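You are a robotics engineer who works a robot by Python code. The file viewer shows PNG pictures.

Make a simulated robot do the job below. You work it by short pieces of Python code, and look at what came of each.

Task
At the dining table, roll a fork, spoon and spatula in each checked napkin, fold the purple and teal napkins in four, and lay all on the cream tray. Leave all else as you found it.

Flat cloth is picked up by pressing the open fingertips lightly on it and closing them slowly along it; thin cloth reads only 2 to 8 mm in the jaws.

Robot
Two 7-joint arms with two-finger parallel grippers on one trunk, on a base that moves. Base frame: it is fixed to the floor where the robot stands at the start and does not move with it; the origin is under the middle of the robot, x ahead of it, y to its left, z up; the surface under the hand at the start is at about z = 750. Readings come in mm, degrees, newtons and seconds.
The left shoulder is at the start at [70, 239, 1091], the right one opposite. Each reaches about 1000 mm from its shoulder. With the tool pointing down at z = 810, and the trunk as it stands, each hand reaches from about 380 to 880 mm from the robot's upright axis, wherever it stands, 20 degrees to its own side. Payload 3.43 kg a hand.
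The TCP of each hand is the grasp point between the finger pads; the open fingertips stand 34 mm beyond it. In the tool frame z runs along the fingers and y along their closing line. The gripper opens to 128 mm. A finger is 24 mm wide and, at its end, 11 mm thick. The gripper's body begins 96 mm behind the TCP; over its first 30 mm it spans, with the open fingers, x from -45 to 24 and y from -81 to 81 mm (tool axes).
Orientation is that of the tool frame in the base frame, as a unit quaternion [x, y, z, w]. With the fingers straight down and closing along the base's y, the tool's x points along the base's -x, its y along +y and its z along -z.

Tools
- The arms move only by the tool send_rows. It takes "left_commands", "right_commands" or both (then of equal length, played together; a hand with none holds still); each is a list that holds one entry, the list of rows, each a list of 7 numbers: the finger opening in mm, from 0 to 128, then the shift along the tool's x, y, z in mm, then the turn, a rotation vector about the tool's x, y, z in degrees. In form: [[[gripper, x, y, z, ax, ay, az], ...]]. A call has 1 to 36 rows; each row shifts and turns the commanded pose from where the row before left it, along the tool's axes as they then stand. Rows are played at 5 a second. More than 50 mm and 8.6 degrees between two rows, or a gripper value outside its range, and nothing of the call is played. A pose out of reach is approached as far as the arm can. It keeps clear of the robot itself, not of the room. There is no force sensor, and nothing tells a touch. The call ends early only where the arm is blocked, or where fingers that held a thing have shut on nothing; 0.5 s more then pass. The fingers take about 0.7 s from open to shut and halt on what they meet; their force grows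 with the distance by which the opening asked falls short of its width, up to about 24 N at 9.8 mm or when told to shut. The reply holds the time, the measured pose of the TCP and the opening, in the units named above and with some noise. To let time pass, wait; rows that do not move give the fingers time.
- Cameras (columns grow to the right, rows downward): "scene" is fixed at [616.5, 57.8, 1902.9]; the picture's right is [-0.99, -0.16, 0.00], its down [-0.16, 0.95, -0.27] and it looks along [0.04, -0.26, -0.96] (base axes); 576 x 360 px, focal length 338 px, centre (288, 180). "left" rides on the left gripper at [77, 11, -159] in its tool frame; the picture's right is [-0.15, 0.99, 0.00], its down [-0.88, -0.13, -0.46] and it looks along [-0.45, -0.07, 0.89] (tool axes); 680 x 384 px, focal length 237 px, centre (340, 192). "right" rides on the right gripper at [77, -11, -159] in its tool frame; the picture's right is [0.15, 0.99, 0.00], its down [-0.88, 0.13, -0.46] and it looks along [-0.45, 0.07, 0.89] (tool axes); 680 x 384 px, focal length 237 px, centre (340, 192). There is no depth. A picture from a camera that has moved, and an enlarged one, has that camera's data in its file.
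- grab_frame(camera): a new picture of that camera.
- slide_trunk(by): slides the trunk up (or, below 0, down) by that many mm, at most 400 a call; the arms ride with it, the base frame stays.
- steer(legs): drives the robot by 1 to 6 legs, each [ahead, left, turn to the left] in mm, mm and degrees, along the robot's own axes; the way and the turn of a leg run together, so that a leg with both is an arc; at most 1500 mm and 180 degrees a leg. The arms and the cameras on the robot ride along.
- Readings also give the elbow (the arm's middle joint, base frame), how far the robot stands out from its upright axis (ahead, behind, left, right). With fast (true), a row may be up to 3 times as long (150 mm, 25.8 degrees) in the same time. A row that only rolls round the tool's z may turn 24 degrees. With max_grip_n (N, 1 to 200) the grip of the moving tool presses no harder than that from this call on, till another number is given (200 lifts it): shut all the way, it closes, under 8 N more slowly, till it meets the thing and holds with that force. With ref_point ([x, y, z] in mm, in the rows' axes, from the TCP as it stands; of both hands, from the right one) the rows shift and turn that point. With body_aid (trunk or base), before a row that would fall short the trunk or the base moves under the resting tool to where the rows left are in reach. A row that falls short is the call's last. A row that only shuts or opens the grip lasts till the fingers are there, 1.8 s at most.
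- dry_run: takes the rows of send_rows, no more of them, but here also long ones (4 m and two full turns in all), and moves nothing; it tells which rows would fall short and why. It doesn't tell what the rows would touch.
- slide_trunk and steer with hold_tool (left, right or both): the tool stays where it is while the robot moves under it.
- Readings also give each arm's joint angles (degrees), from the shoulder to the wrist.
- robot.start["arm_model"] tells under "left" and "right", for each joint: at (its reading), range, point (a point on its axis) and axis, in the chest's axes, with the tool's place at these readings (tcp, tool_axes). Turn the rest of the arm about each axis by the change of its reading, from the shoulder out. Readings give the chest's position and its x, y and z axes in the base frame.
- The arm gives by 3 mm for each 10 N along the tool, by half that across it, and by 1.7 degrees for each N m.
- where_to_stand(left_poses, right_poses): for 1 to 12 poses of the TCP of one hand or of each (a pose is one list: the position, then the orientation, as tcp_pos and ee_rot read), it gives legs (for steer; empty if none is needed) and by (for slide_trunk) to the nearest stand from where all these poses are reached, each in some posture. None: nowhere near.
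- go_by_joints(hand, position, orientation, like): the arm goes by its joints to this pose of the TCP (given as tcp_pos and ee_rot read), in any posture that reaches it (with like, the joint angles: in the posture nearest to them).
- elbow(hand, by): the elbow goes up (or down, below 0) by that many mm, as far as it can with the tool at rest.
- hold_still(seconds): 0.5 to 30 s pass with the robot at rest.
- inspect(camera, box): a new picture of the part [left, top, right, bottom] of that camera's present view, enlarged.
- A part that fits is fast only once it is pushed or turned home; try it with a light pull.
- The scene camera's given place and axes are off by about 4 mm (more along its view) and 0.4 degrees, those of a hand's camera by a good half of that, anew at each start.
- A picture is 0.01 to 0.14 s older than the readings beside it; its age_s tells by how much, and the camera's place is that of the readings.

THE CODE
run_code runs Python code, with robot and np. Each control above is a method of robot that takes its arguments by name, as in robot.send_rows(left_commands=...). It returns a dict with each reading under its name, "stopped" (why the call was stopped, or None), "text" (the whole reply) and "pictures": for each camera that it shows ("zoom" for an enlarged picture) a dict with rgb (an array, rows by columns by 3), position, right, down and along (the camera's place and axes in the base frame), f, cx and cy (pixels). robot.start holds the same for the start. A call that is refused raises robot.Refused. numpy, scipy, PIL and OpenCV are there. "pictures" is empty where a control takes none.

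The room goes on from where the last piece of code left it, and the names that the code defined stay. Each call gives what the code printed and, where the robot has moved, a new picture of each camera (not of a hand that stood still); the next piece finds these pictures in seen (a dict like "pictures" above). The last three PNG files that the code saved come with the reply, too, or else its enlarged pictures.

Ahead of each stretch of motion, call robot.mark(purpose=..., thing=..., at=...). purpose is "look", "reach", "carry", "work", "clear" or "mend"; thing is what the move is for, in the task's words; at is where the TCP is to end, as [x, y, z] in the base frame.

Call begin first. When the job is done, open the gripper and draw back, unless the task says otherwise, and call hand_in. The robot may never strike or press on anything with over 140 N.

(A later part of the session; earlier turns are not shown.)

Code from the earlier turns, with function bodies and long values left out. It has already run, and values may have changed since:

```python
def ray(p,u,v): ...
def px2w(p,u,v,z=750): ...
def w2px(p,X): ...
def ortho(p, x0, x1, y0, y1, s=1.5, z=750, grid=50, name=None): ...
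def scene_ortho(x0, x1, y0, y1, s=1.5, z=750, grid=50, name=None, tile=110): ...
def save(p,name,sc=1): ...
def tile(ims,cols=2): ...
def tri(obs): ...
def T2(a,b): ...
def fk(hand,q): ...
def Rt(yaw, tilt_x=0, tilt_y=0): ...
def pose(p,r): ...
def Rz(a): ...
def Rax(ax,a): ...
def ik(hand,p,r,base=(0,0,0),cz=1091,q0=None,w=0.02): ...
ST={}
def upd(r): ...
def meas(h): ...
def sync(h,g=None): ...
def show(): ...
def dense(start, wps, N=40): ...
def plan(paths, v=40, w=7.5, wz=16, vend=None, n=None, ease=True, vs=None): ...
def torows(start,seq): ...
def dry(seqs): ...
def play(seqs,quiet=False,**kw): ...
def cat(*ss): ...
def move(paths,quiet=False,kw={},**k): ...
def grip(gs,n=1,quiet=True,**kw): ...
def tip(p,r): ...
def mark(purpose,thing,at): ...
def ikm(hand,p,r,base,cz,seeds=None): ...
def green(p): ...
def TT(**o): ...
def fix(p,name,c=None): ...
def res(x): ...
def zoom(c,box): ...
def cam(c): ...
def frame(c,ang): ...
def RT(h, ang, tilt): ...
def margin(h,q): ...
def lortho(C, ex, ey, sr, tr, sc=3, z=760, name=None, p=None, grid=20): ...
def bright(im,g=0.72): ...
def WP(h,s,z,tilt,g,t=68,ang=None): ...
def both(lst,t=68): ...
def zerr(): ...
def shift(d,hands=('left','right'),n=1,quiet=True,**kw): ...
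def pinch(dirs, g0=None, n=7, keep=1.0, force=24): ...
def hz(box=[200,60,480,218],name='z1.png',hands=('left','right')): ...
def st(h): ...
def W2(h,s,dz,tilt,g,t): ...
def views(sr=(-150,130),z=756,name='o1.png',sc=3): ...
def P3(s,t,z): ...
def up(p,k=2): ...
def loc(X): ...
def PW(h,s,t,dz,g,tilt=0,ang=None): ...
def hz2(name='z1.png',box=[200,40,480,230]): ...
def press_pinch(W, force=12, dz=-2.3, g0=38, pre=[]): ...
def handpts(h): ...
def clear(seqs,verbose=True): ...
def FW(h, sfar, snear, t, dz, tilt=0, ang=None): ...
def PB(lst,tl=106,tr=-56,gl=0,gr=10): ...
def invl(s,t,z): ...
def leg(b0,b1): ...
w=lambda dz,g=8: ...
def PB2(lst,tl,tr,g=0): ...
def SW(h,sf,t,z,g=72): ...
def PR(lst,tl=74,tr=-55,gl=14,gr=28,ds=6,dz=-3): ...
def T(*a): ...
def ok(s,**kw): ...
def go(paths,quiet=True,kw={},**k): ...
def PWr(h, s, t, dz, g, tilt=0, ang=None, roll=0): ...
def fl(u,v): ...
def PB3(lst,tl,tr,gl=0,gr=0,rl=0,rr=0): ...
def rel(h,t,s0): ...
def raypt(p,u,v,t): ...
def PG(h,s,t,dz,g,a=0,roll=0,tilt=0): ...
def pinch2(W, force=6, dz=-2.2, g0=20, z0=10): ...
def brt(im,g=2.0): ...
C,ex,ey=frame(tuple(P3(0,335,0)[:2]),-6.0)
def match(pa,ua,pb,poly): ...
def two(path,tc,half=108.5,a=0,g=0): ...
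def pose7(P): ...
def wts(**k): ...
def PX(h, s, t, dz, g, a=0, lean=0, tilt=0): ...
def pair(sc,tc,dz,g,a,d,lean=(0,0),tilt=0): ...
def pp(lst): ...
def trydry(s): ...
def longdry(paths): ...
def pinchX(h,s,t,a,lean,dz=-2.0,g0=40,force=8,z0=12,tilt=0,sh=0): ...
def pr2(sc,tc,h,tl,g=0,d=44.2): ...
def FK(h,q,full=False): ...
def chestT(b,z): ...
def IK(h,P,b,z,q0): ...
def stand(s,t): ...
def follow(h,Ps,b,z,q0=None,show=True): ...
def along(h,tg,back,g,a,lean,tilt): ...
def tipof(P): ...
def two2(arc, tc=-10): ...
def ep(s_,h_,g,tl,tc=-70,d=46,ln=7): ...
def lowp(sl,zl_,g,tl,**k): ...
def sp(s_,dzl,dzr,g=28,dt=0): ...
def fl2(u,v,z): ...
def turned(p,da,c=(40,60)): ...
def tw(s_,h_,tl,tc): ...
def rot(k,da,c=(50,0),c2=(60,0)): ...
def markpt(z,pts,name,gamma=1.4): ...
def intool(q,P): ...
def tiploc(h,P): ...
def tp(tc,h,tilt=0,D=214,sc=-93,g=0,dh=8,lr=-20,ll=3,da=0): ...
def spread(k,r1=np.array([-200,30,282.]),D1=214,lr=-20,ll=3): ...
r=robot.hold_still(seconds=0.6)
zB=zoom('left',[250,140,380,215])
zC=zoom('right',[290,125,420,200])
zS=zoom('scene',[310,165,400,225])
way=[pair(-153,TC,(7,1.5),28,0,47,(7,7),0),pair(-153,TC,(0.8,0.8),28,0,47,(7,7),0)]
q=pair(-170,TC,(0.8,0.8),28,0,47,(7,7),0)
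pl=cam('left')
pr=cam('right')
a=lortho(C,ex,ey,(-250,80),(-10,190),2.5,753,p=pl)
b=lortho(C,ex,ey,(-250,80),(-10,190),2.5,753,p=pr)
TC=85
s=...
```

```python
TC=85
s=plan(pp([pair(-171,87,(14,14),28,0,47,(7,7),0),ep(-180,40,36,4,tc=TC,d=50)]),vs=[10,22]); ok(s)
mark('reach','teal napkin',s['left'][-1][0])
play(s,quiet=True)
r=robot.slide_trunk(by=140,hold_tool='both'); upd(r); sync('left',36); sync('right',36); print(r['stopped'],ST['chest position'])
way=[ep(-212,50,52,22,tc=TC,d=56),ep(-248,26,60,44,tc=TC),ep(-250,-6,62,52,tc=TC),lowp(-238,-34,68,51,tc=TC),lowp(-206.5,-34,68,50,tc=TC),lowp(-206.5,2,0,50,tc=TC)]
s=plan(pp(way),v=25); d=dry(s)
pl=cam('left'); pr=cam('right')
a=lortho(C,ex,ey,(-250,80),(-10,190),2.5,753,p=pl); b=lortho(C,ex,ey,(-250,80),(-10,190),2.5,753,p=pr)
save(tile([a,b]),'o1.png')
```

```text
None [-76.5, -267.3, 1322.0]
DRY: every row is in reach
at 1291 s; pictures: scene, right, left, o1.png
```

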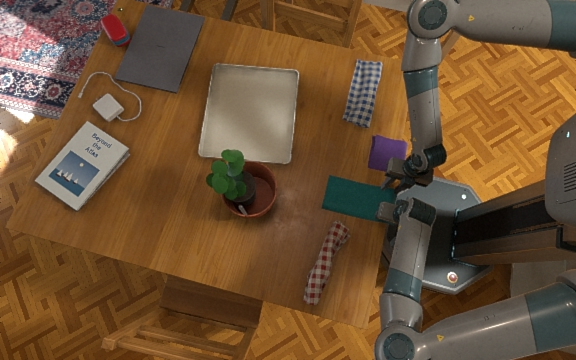

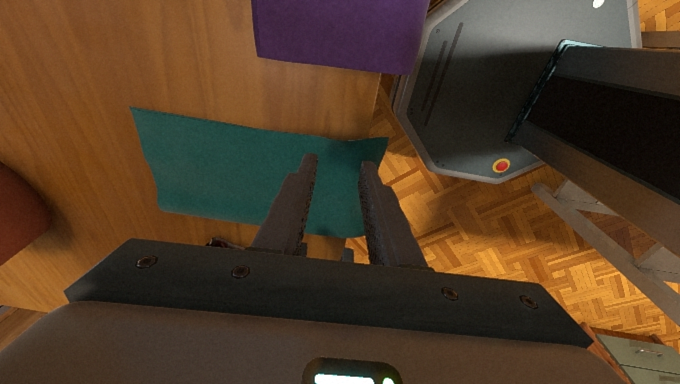

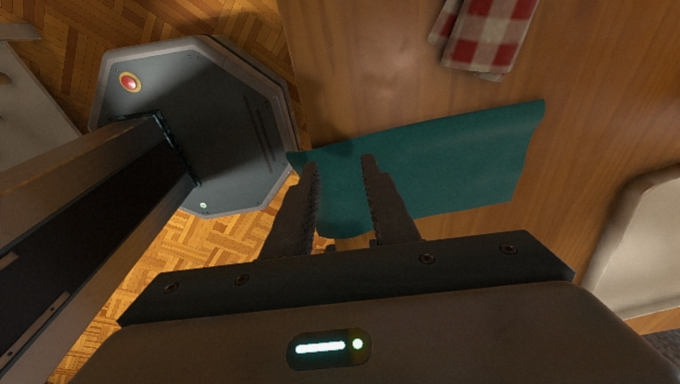

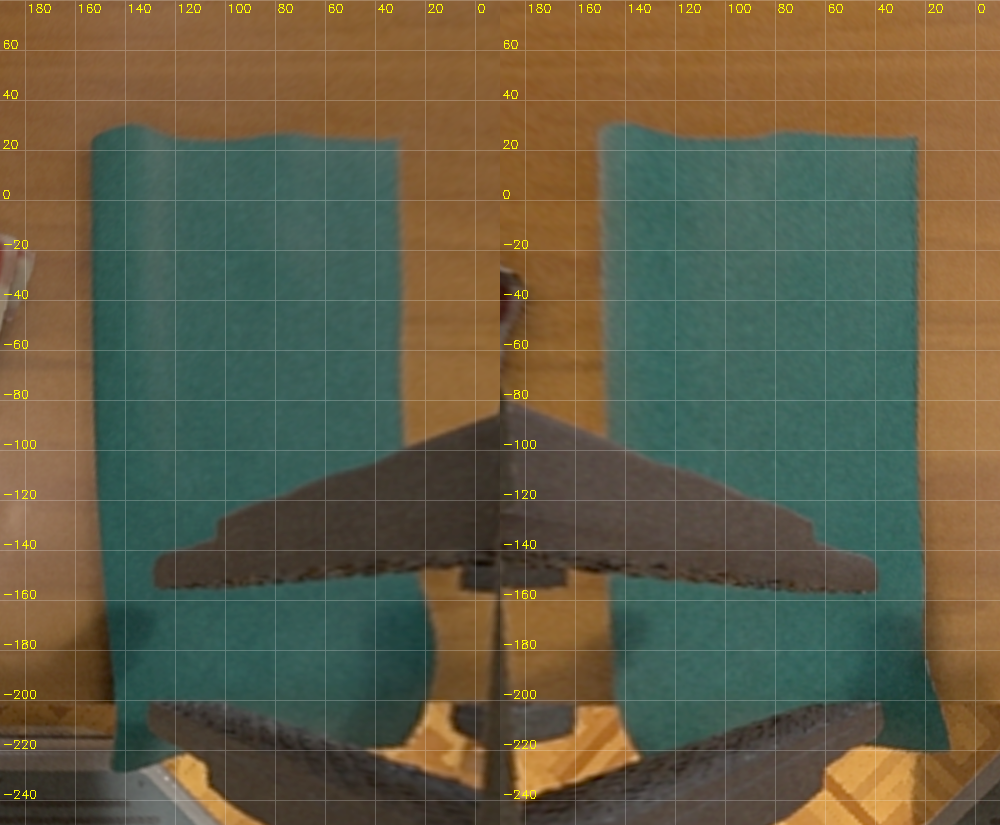

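```python
s=plan(pp(way[:4]),vs=[25,25,20,16]); ok(s)
mark('reach','teal napkin',s['left'][-1][0])
play(s,quiet=True)
zB=zoom('left',[260,90,480,230]); zC=zoom('right',[200,90,420,230]); zS=zoom('scene',[350,165,420,225])
save(brt(zS['rgb'],1.6),'z1.png',2); save(brt(zB['rgb'],1.5),'z2.png',2); save(brt(zC['rgb'],1.5),'z3.png',2)
```

```text
at 1294 s; pictures: scene, right, left, z1.png, z2.png, z3.png
```

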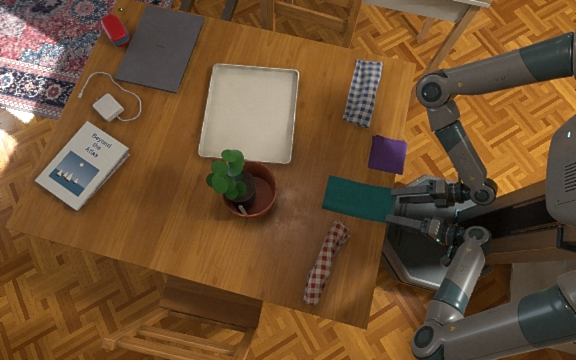

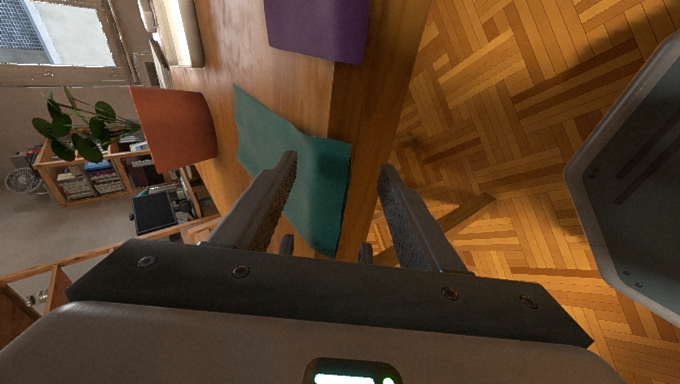

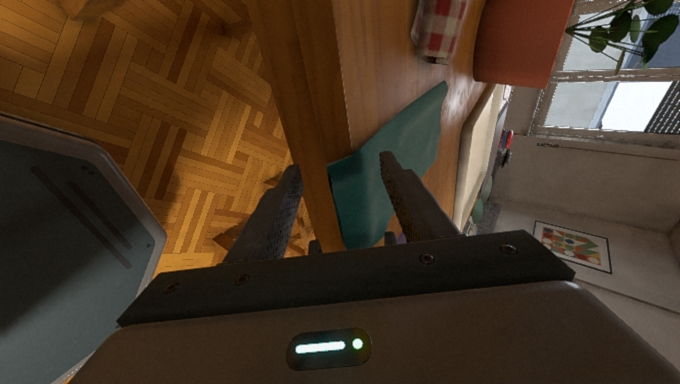

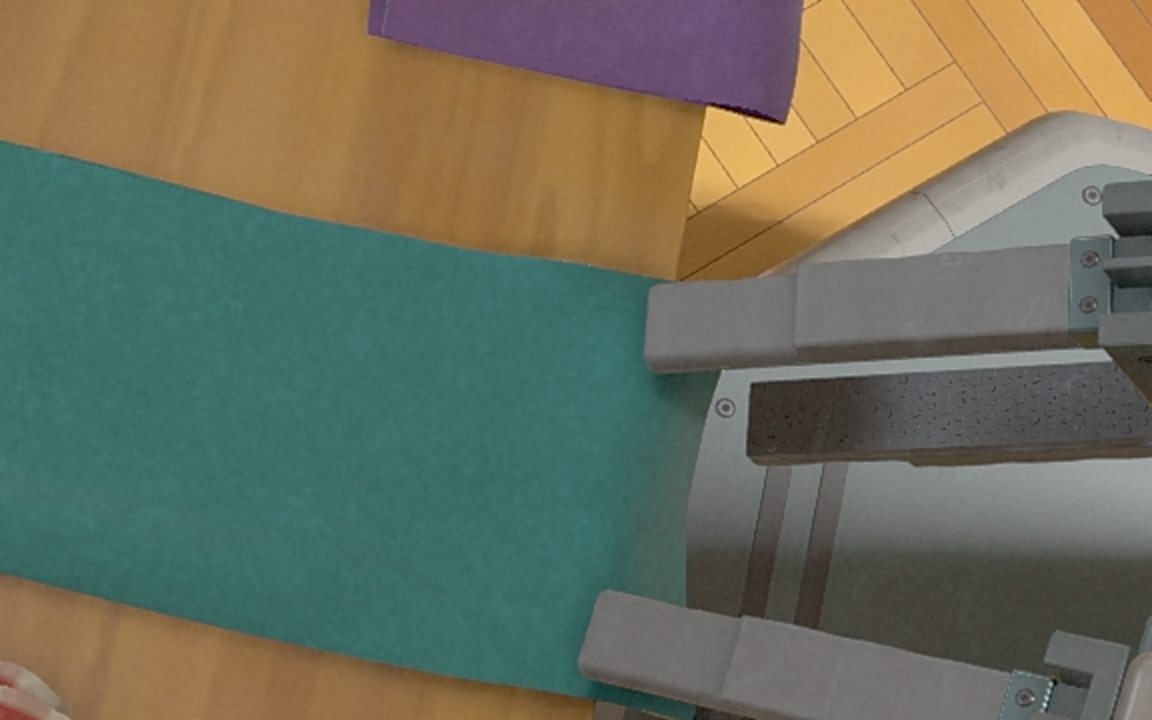

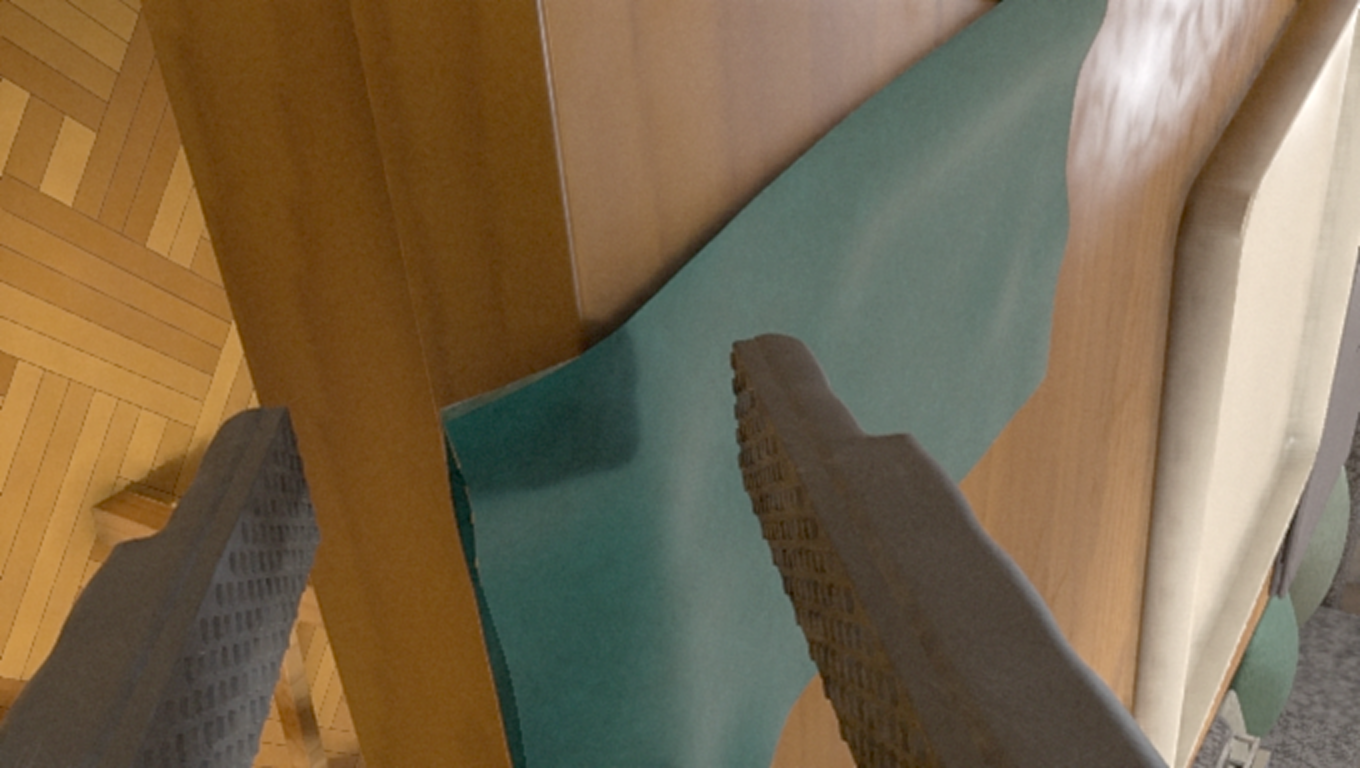

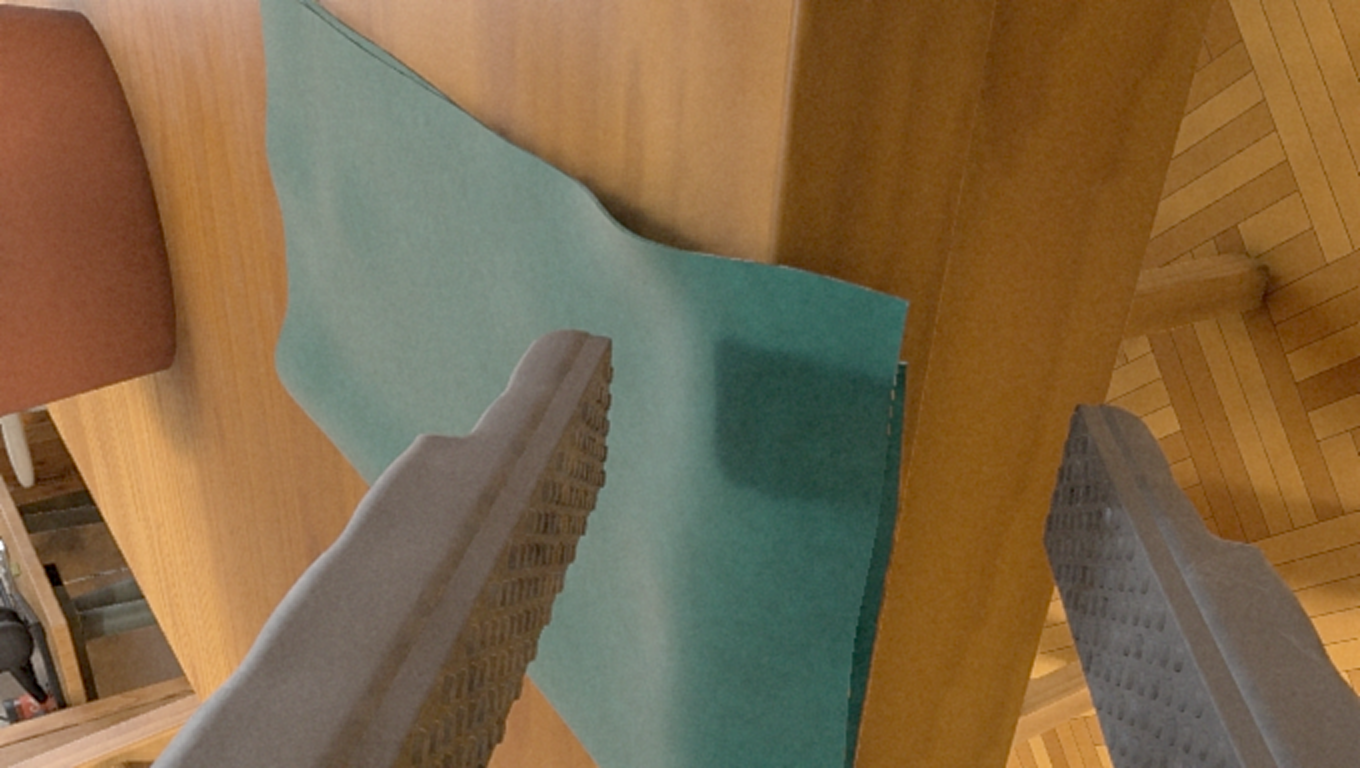

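```python
way=[lowp(-206.5,-34,68,51,tc=TC),lowp(-206.5,-10,50,51,tc=TC),lowp(-206.5,2,24,51,tc=TC),lowp(-206.5,3,0,51,tc=TC)]
s=plan(pp(way),vs=[12,8,5,3]); print(len(s['left'])); ok(s)
mark('reach','teal napkin',s['left'][-1][0])
play(s,quiet=True,max_grip_n=8); r=robot.hold_still(seconds=0.7); upd(r)
print(ST['left_opening'],ST['right_opening'],zerr())
zB=zoom('left',[260,90,480,230]); zC=zoom('right',[200,90,420,230]); zS=zoom('scene',[350,165,420,225])
save(brt(zS['rgb'],1.6),'z1.png',2); save(brt(zB['rgb'],1.5),'z2.png',2); save(brt(zC['rgb'],1.5),'z3.png',2)
```

```text
12
21.4 22.4 {'left': (np.float64(742.6), np.float64(0.9)), 'right': (np.float64(738.5), np.float64(0.1))}
at 1298 s; pictures: scene, right, left, z1.png, z2.png, z3.png
```

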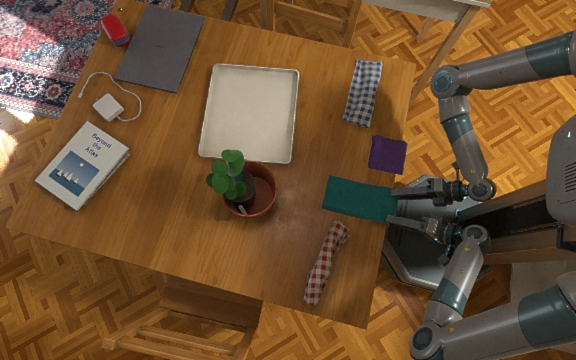

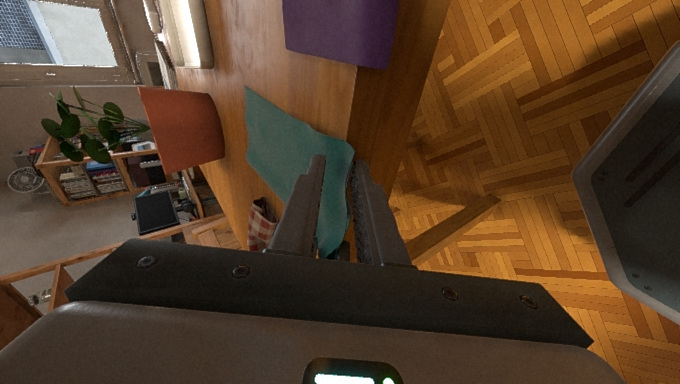

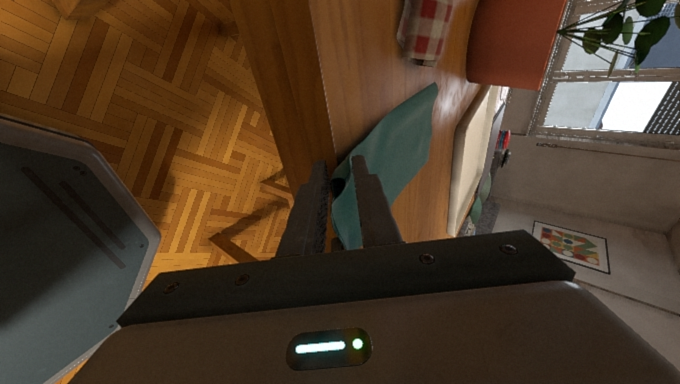

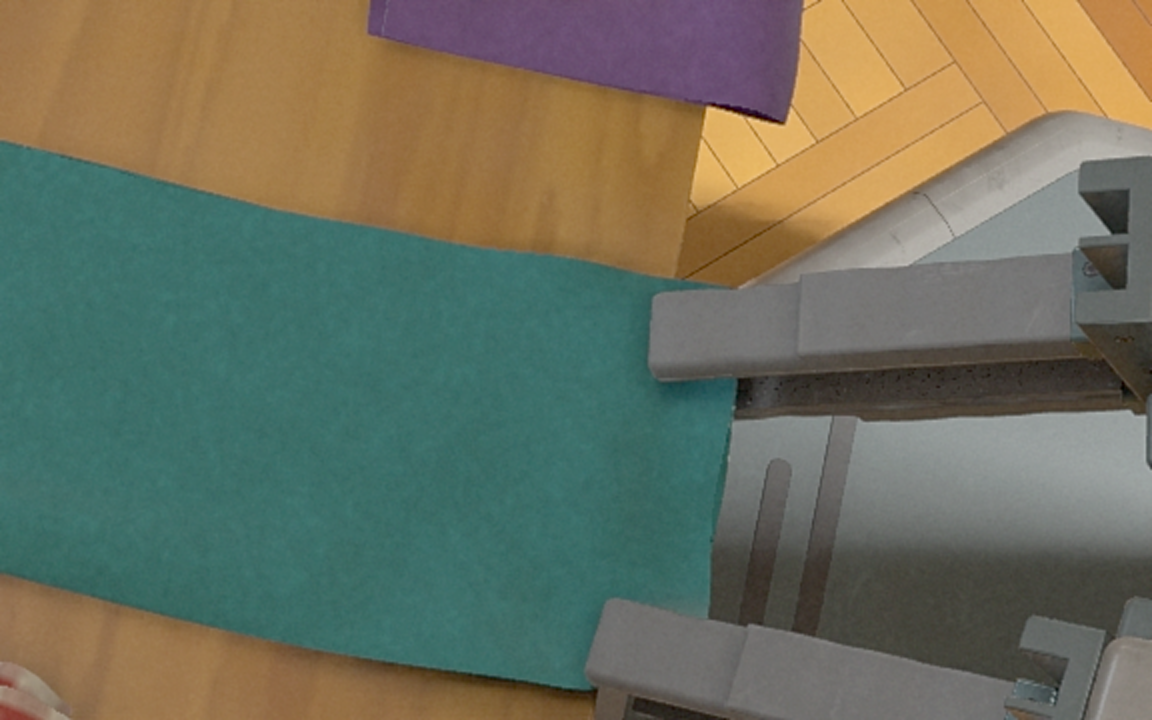

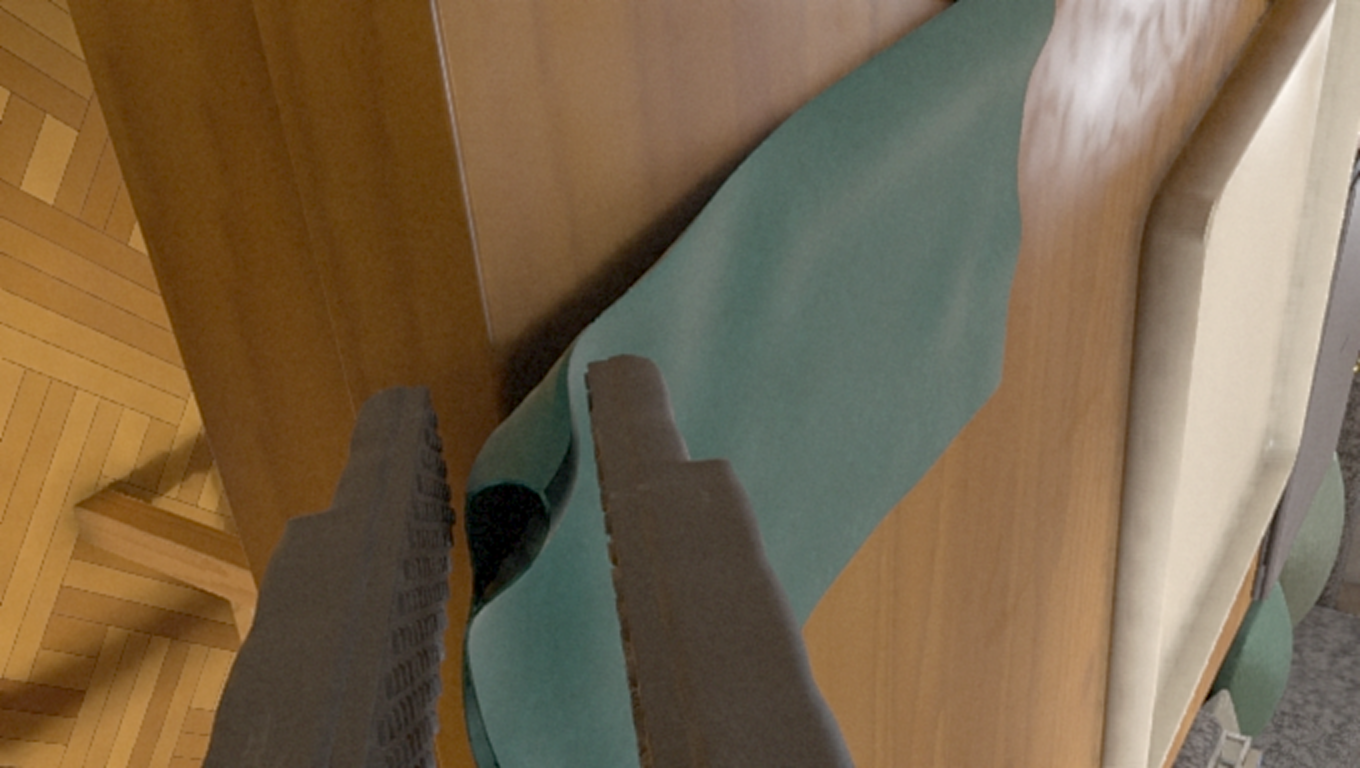

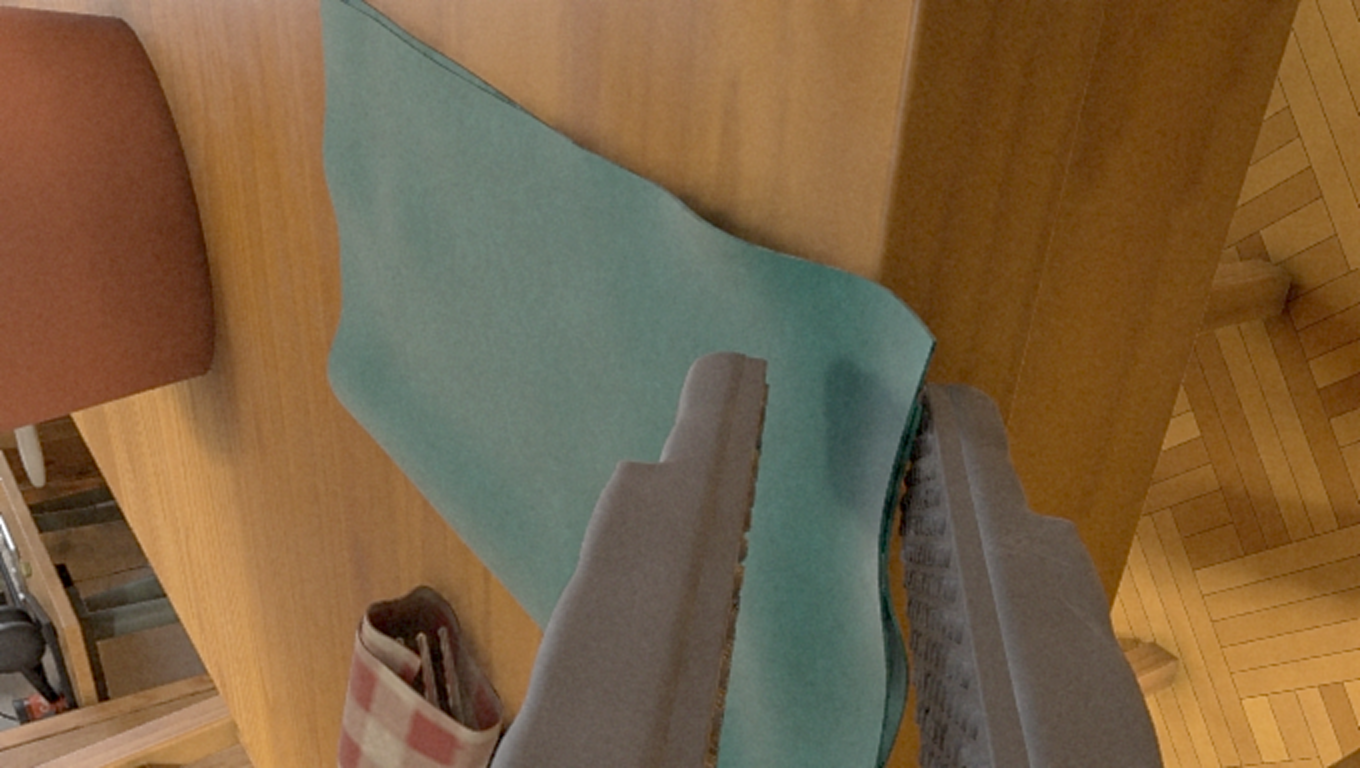

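```python
r=robot.hold_still(seconds=0.6); upd(r)
print(ST['left_opening'],ST['right_opening'],zerr())
zB=zoom('left',[280,110,440,210]); zC=zoom('right',[240,110,400,210]); zS=zoom('scene',[350,165,420,225])
save(brt(zS['rgb'],1.6),'z1.png',2); save(brt(zB['rgb'],1.5),'z2.png',2); save(brt(zC['rgb'],1.5),'z3.png',2)
```

```text
2.6 2.6 {'left': (np.float64(742.9), np.float64(1.2)), 'right': (np.float64(738.8), np.float64(0.4))}
at 1300 s; pictures: scene, right, left, z1.png, z2.png, z3.png
```

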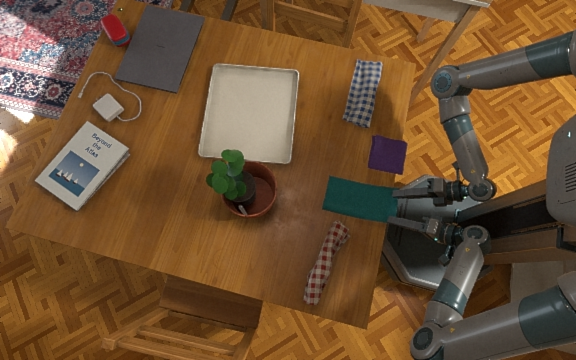

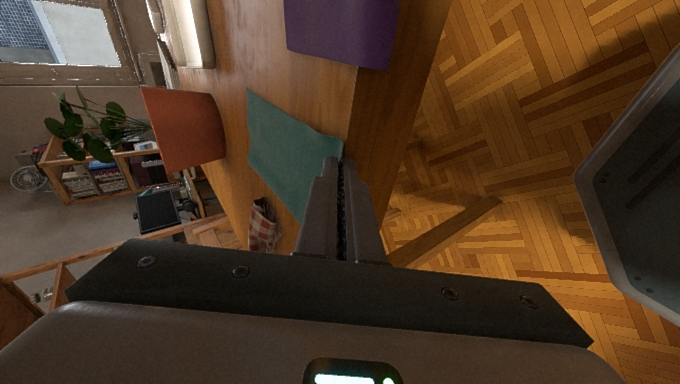

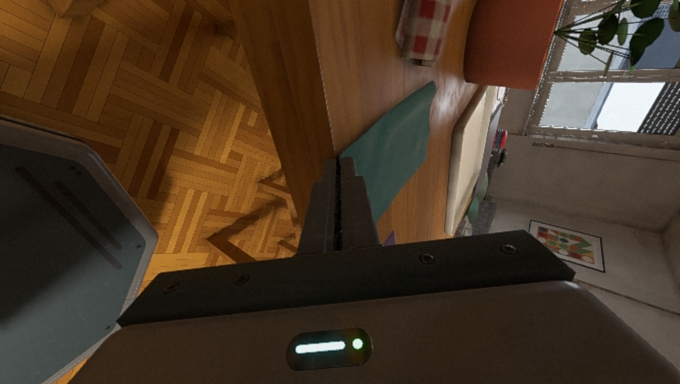

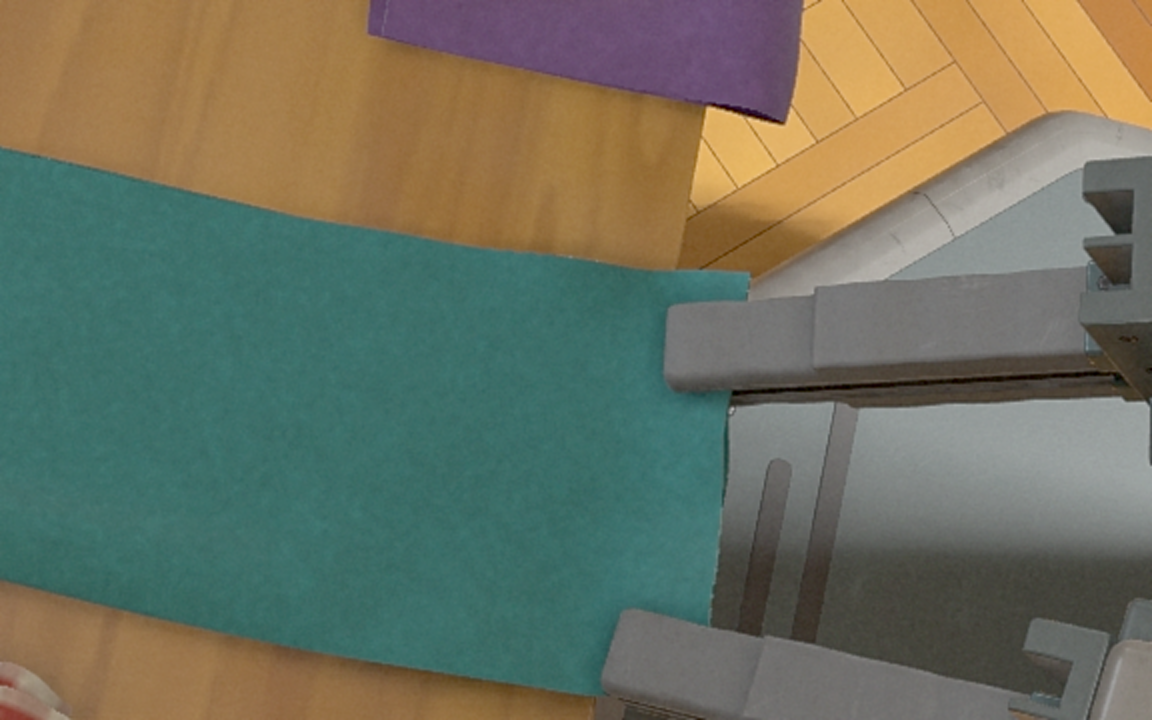

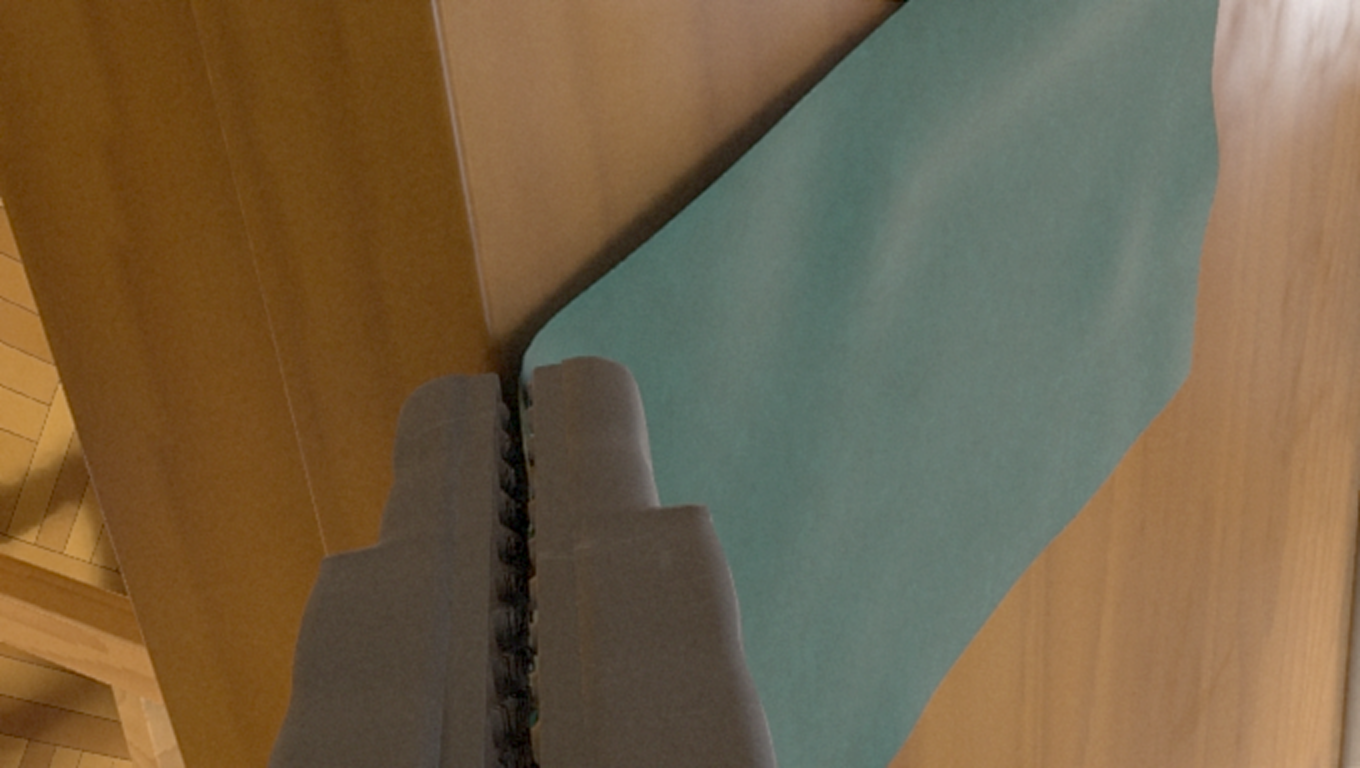

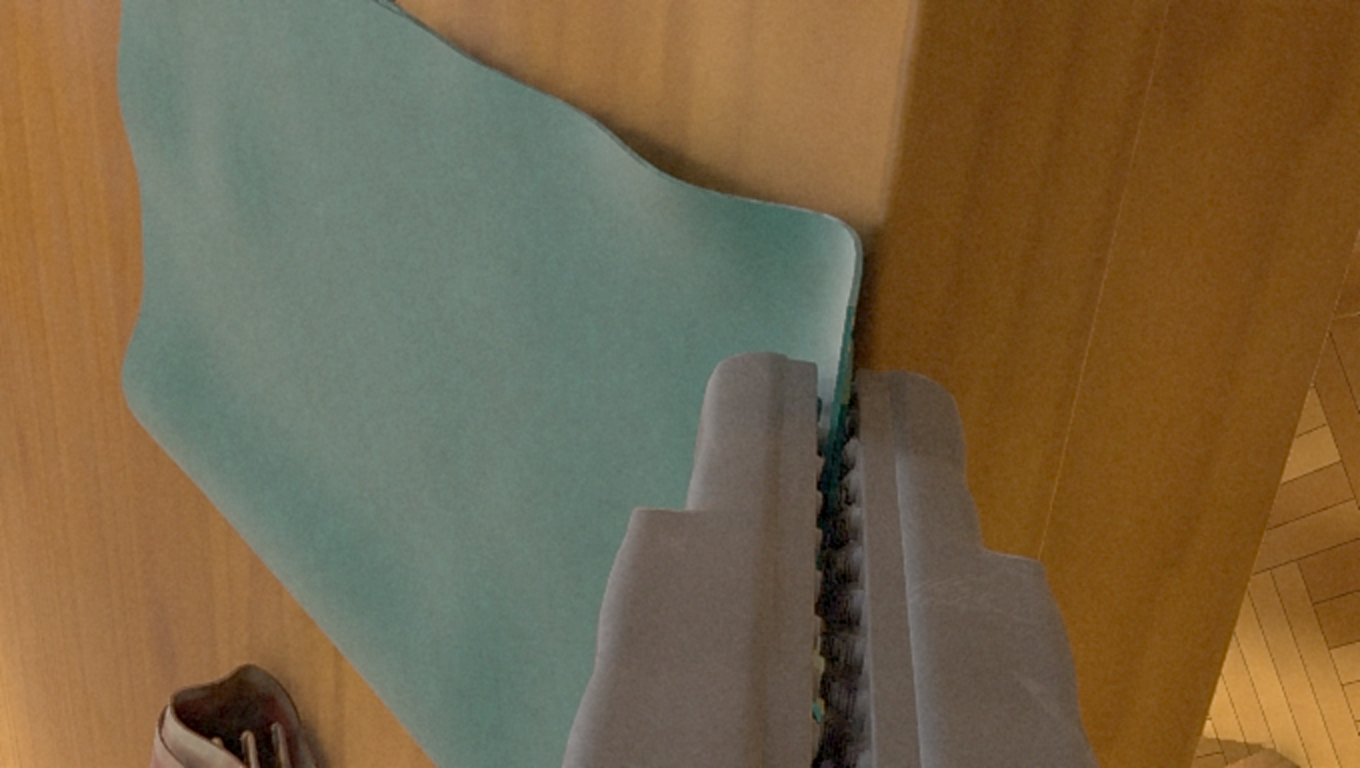

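```python
W=[(-197,15,48,85),(-179,37,42,85.5),(-150,68,29,86.5),(-108,98,8,88),(-64,86,-10,90)]
s=plan(pp([ep(a_,h_,0,tl,tc=tc_) for a_,h_,tl,tc_ in W]),v=14); print(len(s['left'])); ok(s)
mark('work','teal napkin',s['left'][-1][0])
play(s,quiet=True)
print(ST['left_opening'],ST['right_opening'])
pl=cam('left'); pr=cam('right')
a=lortho(C,ex,ey,(-250,80),(-10,190),2.5,753,p=pl); b=lortho(C,ex,ey,(-250,80),(-10,190),2.5,753,p=pr)
save(tile([a,b]),'o1.png'); hz2('z1.png',[180,40,500,230])
```

```text
17
2.3 2.3
at 1303 s; pictures: scene, right, left, o1.png, z1.png
```

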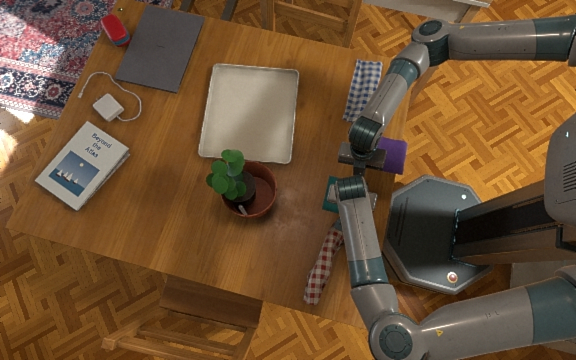

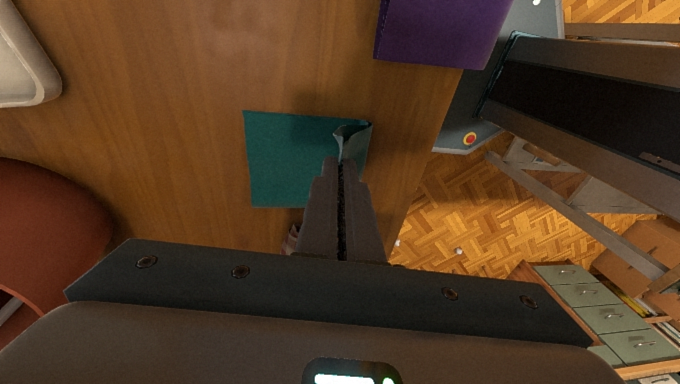

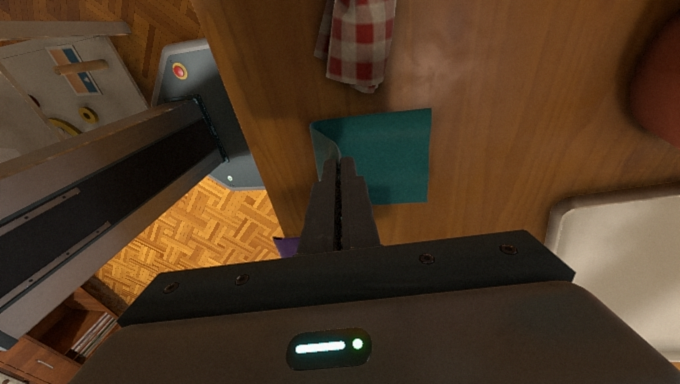

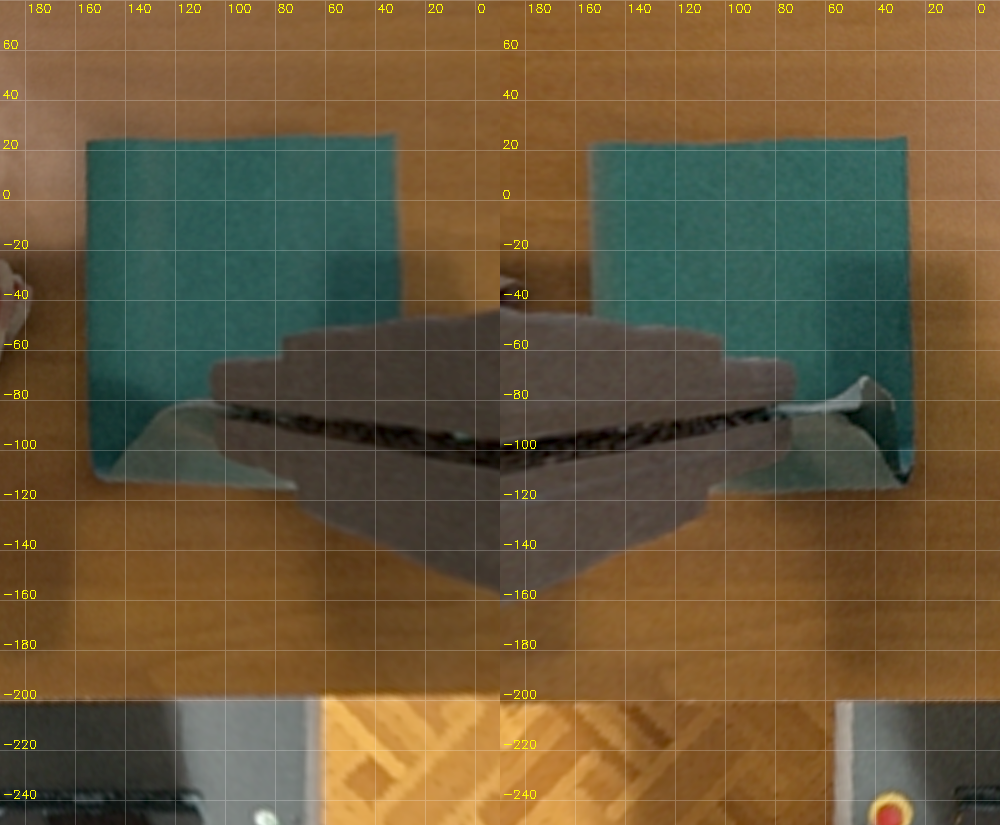

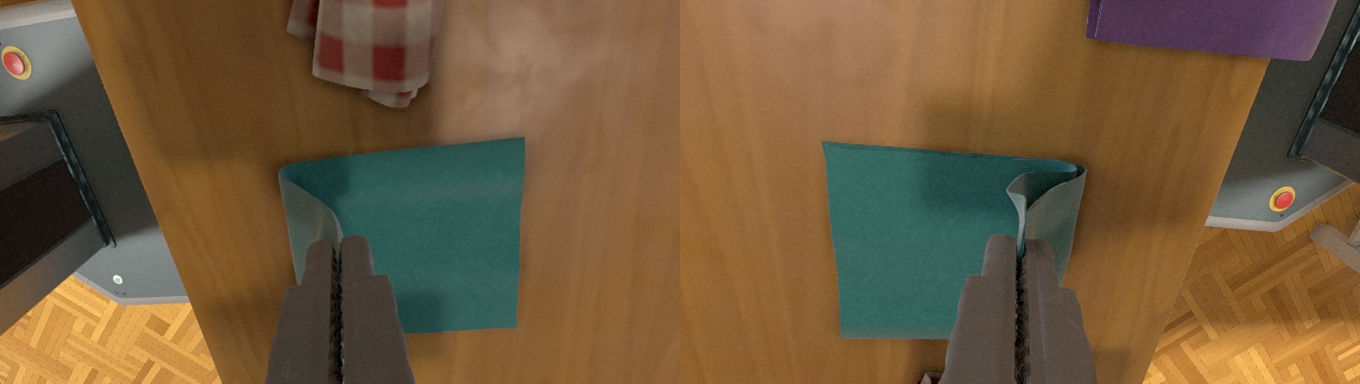

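```python
W=[(-28,58,-22,91.5),(-4,37,-29,92.5),(9,22,-32,93)]
s=plan(pp([ep(a_,h_,0,tl,tc=tc_) for a_,h_,tl,tc_ in W]),v=12); print(len(s['left'])); ok(s); clear(s)
mark('work','teal napkin',s['left'][-1][0])
play(s,quiet=True)
print(ST['left_opening'],ST['right_opening'])
zB=zoom('left',[240,100,420,210]); zC=zoom('right',[260,100,440,210]); zS=zoom('scene',[310,165,380,225])
save(brt(zS['rgb'],1.6),'z1.png',2); save(brt(zB['rgb'],1.5),'z2.png',2); save(brt(zC['rgb'],1.5),'z3.png',2)
```

```text
11
right hand would fall short: row 11 (row 11: the arm is stretched; short by 4.0 mm and 0.0 degrees; the last pose is in reach with the trunk moved by -50.0 mm; with body_aid the robot looks for a place from which the rows are in reach)
Traceback (most recent call last):
  File "code400", line 3, in <module>
    s=plan(pp([ep(a_,h_,0,tl,tc=tc_) for a_,h_,tl,tc_ in W]),v=12); print(len(s['left'])); ok(s); clear(s)
                                                                                           ~~^^^
  File "code149", line 5, in ok
    if 'short' in t or 'every row is in reach' not in t: print(t); raise RuntimeError('not in reach')
                                                                   ^^^^^^^^^^^^^^^^^^^^^^^^^^^^^^^^^^
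RuntimeError: not in reach
at 1303 s; pictures: scene
```

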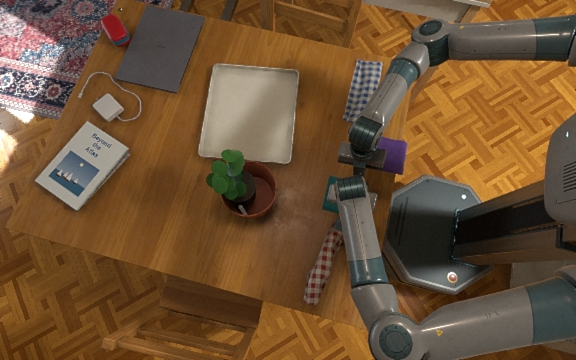

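```python
W=[(-28,58,-20,91.5),(-4,37,-26,92.5),(10,21,-28,93)]
s=plan(pp([ep(a_,h_,0,tl,tc=tc_) for a_,h_,tl,tc_ in W]),v=12); print(len(s['left'])); ok(s); clear(s)
mark('work','teal napkin',s['left'][-1][0])
play(s,quiet=True)
print(ST['left_opening'],ST['right_opening'])
zB=zoom('left',[240,100,420,210]); zC=zoom('right',[260,100,440,210]); zS=zoom('scene',[310,165,380,225])
save(brt(zS['rgb'],1.6),'z1.png',2); save(brt(zB['rgb'],1.5),'z2.png',2); save(brt(zC['rgb'],1.5),'z3.png',2)
```

```text
11
{'left': {'pot': 18, 'leaves': 59, 'body_z': 94}, 'right': {'pot': 72, 'leaves': 96, 'body_z': 91}}
2.3 2.3
at 1307 s; pictures: scene, right, left, z1.png, z2.png, z3.png
```

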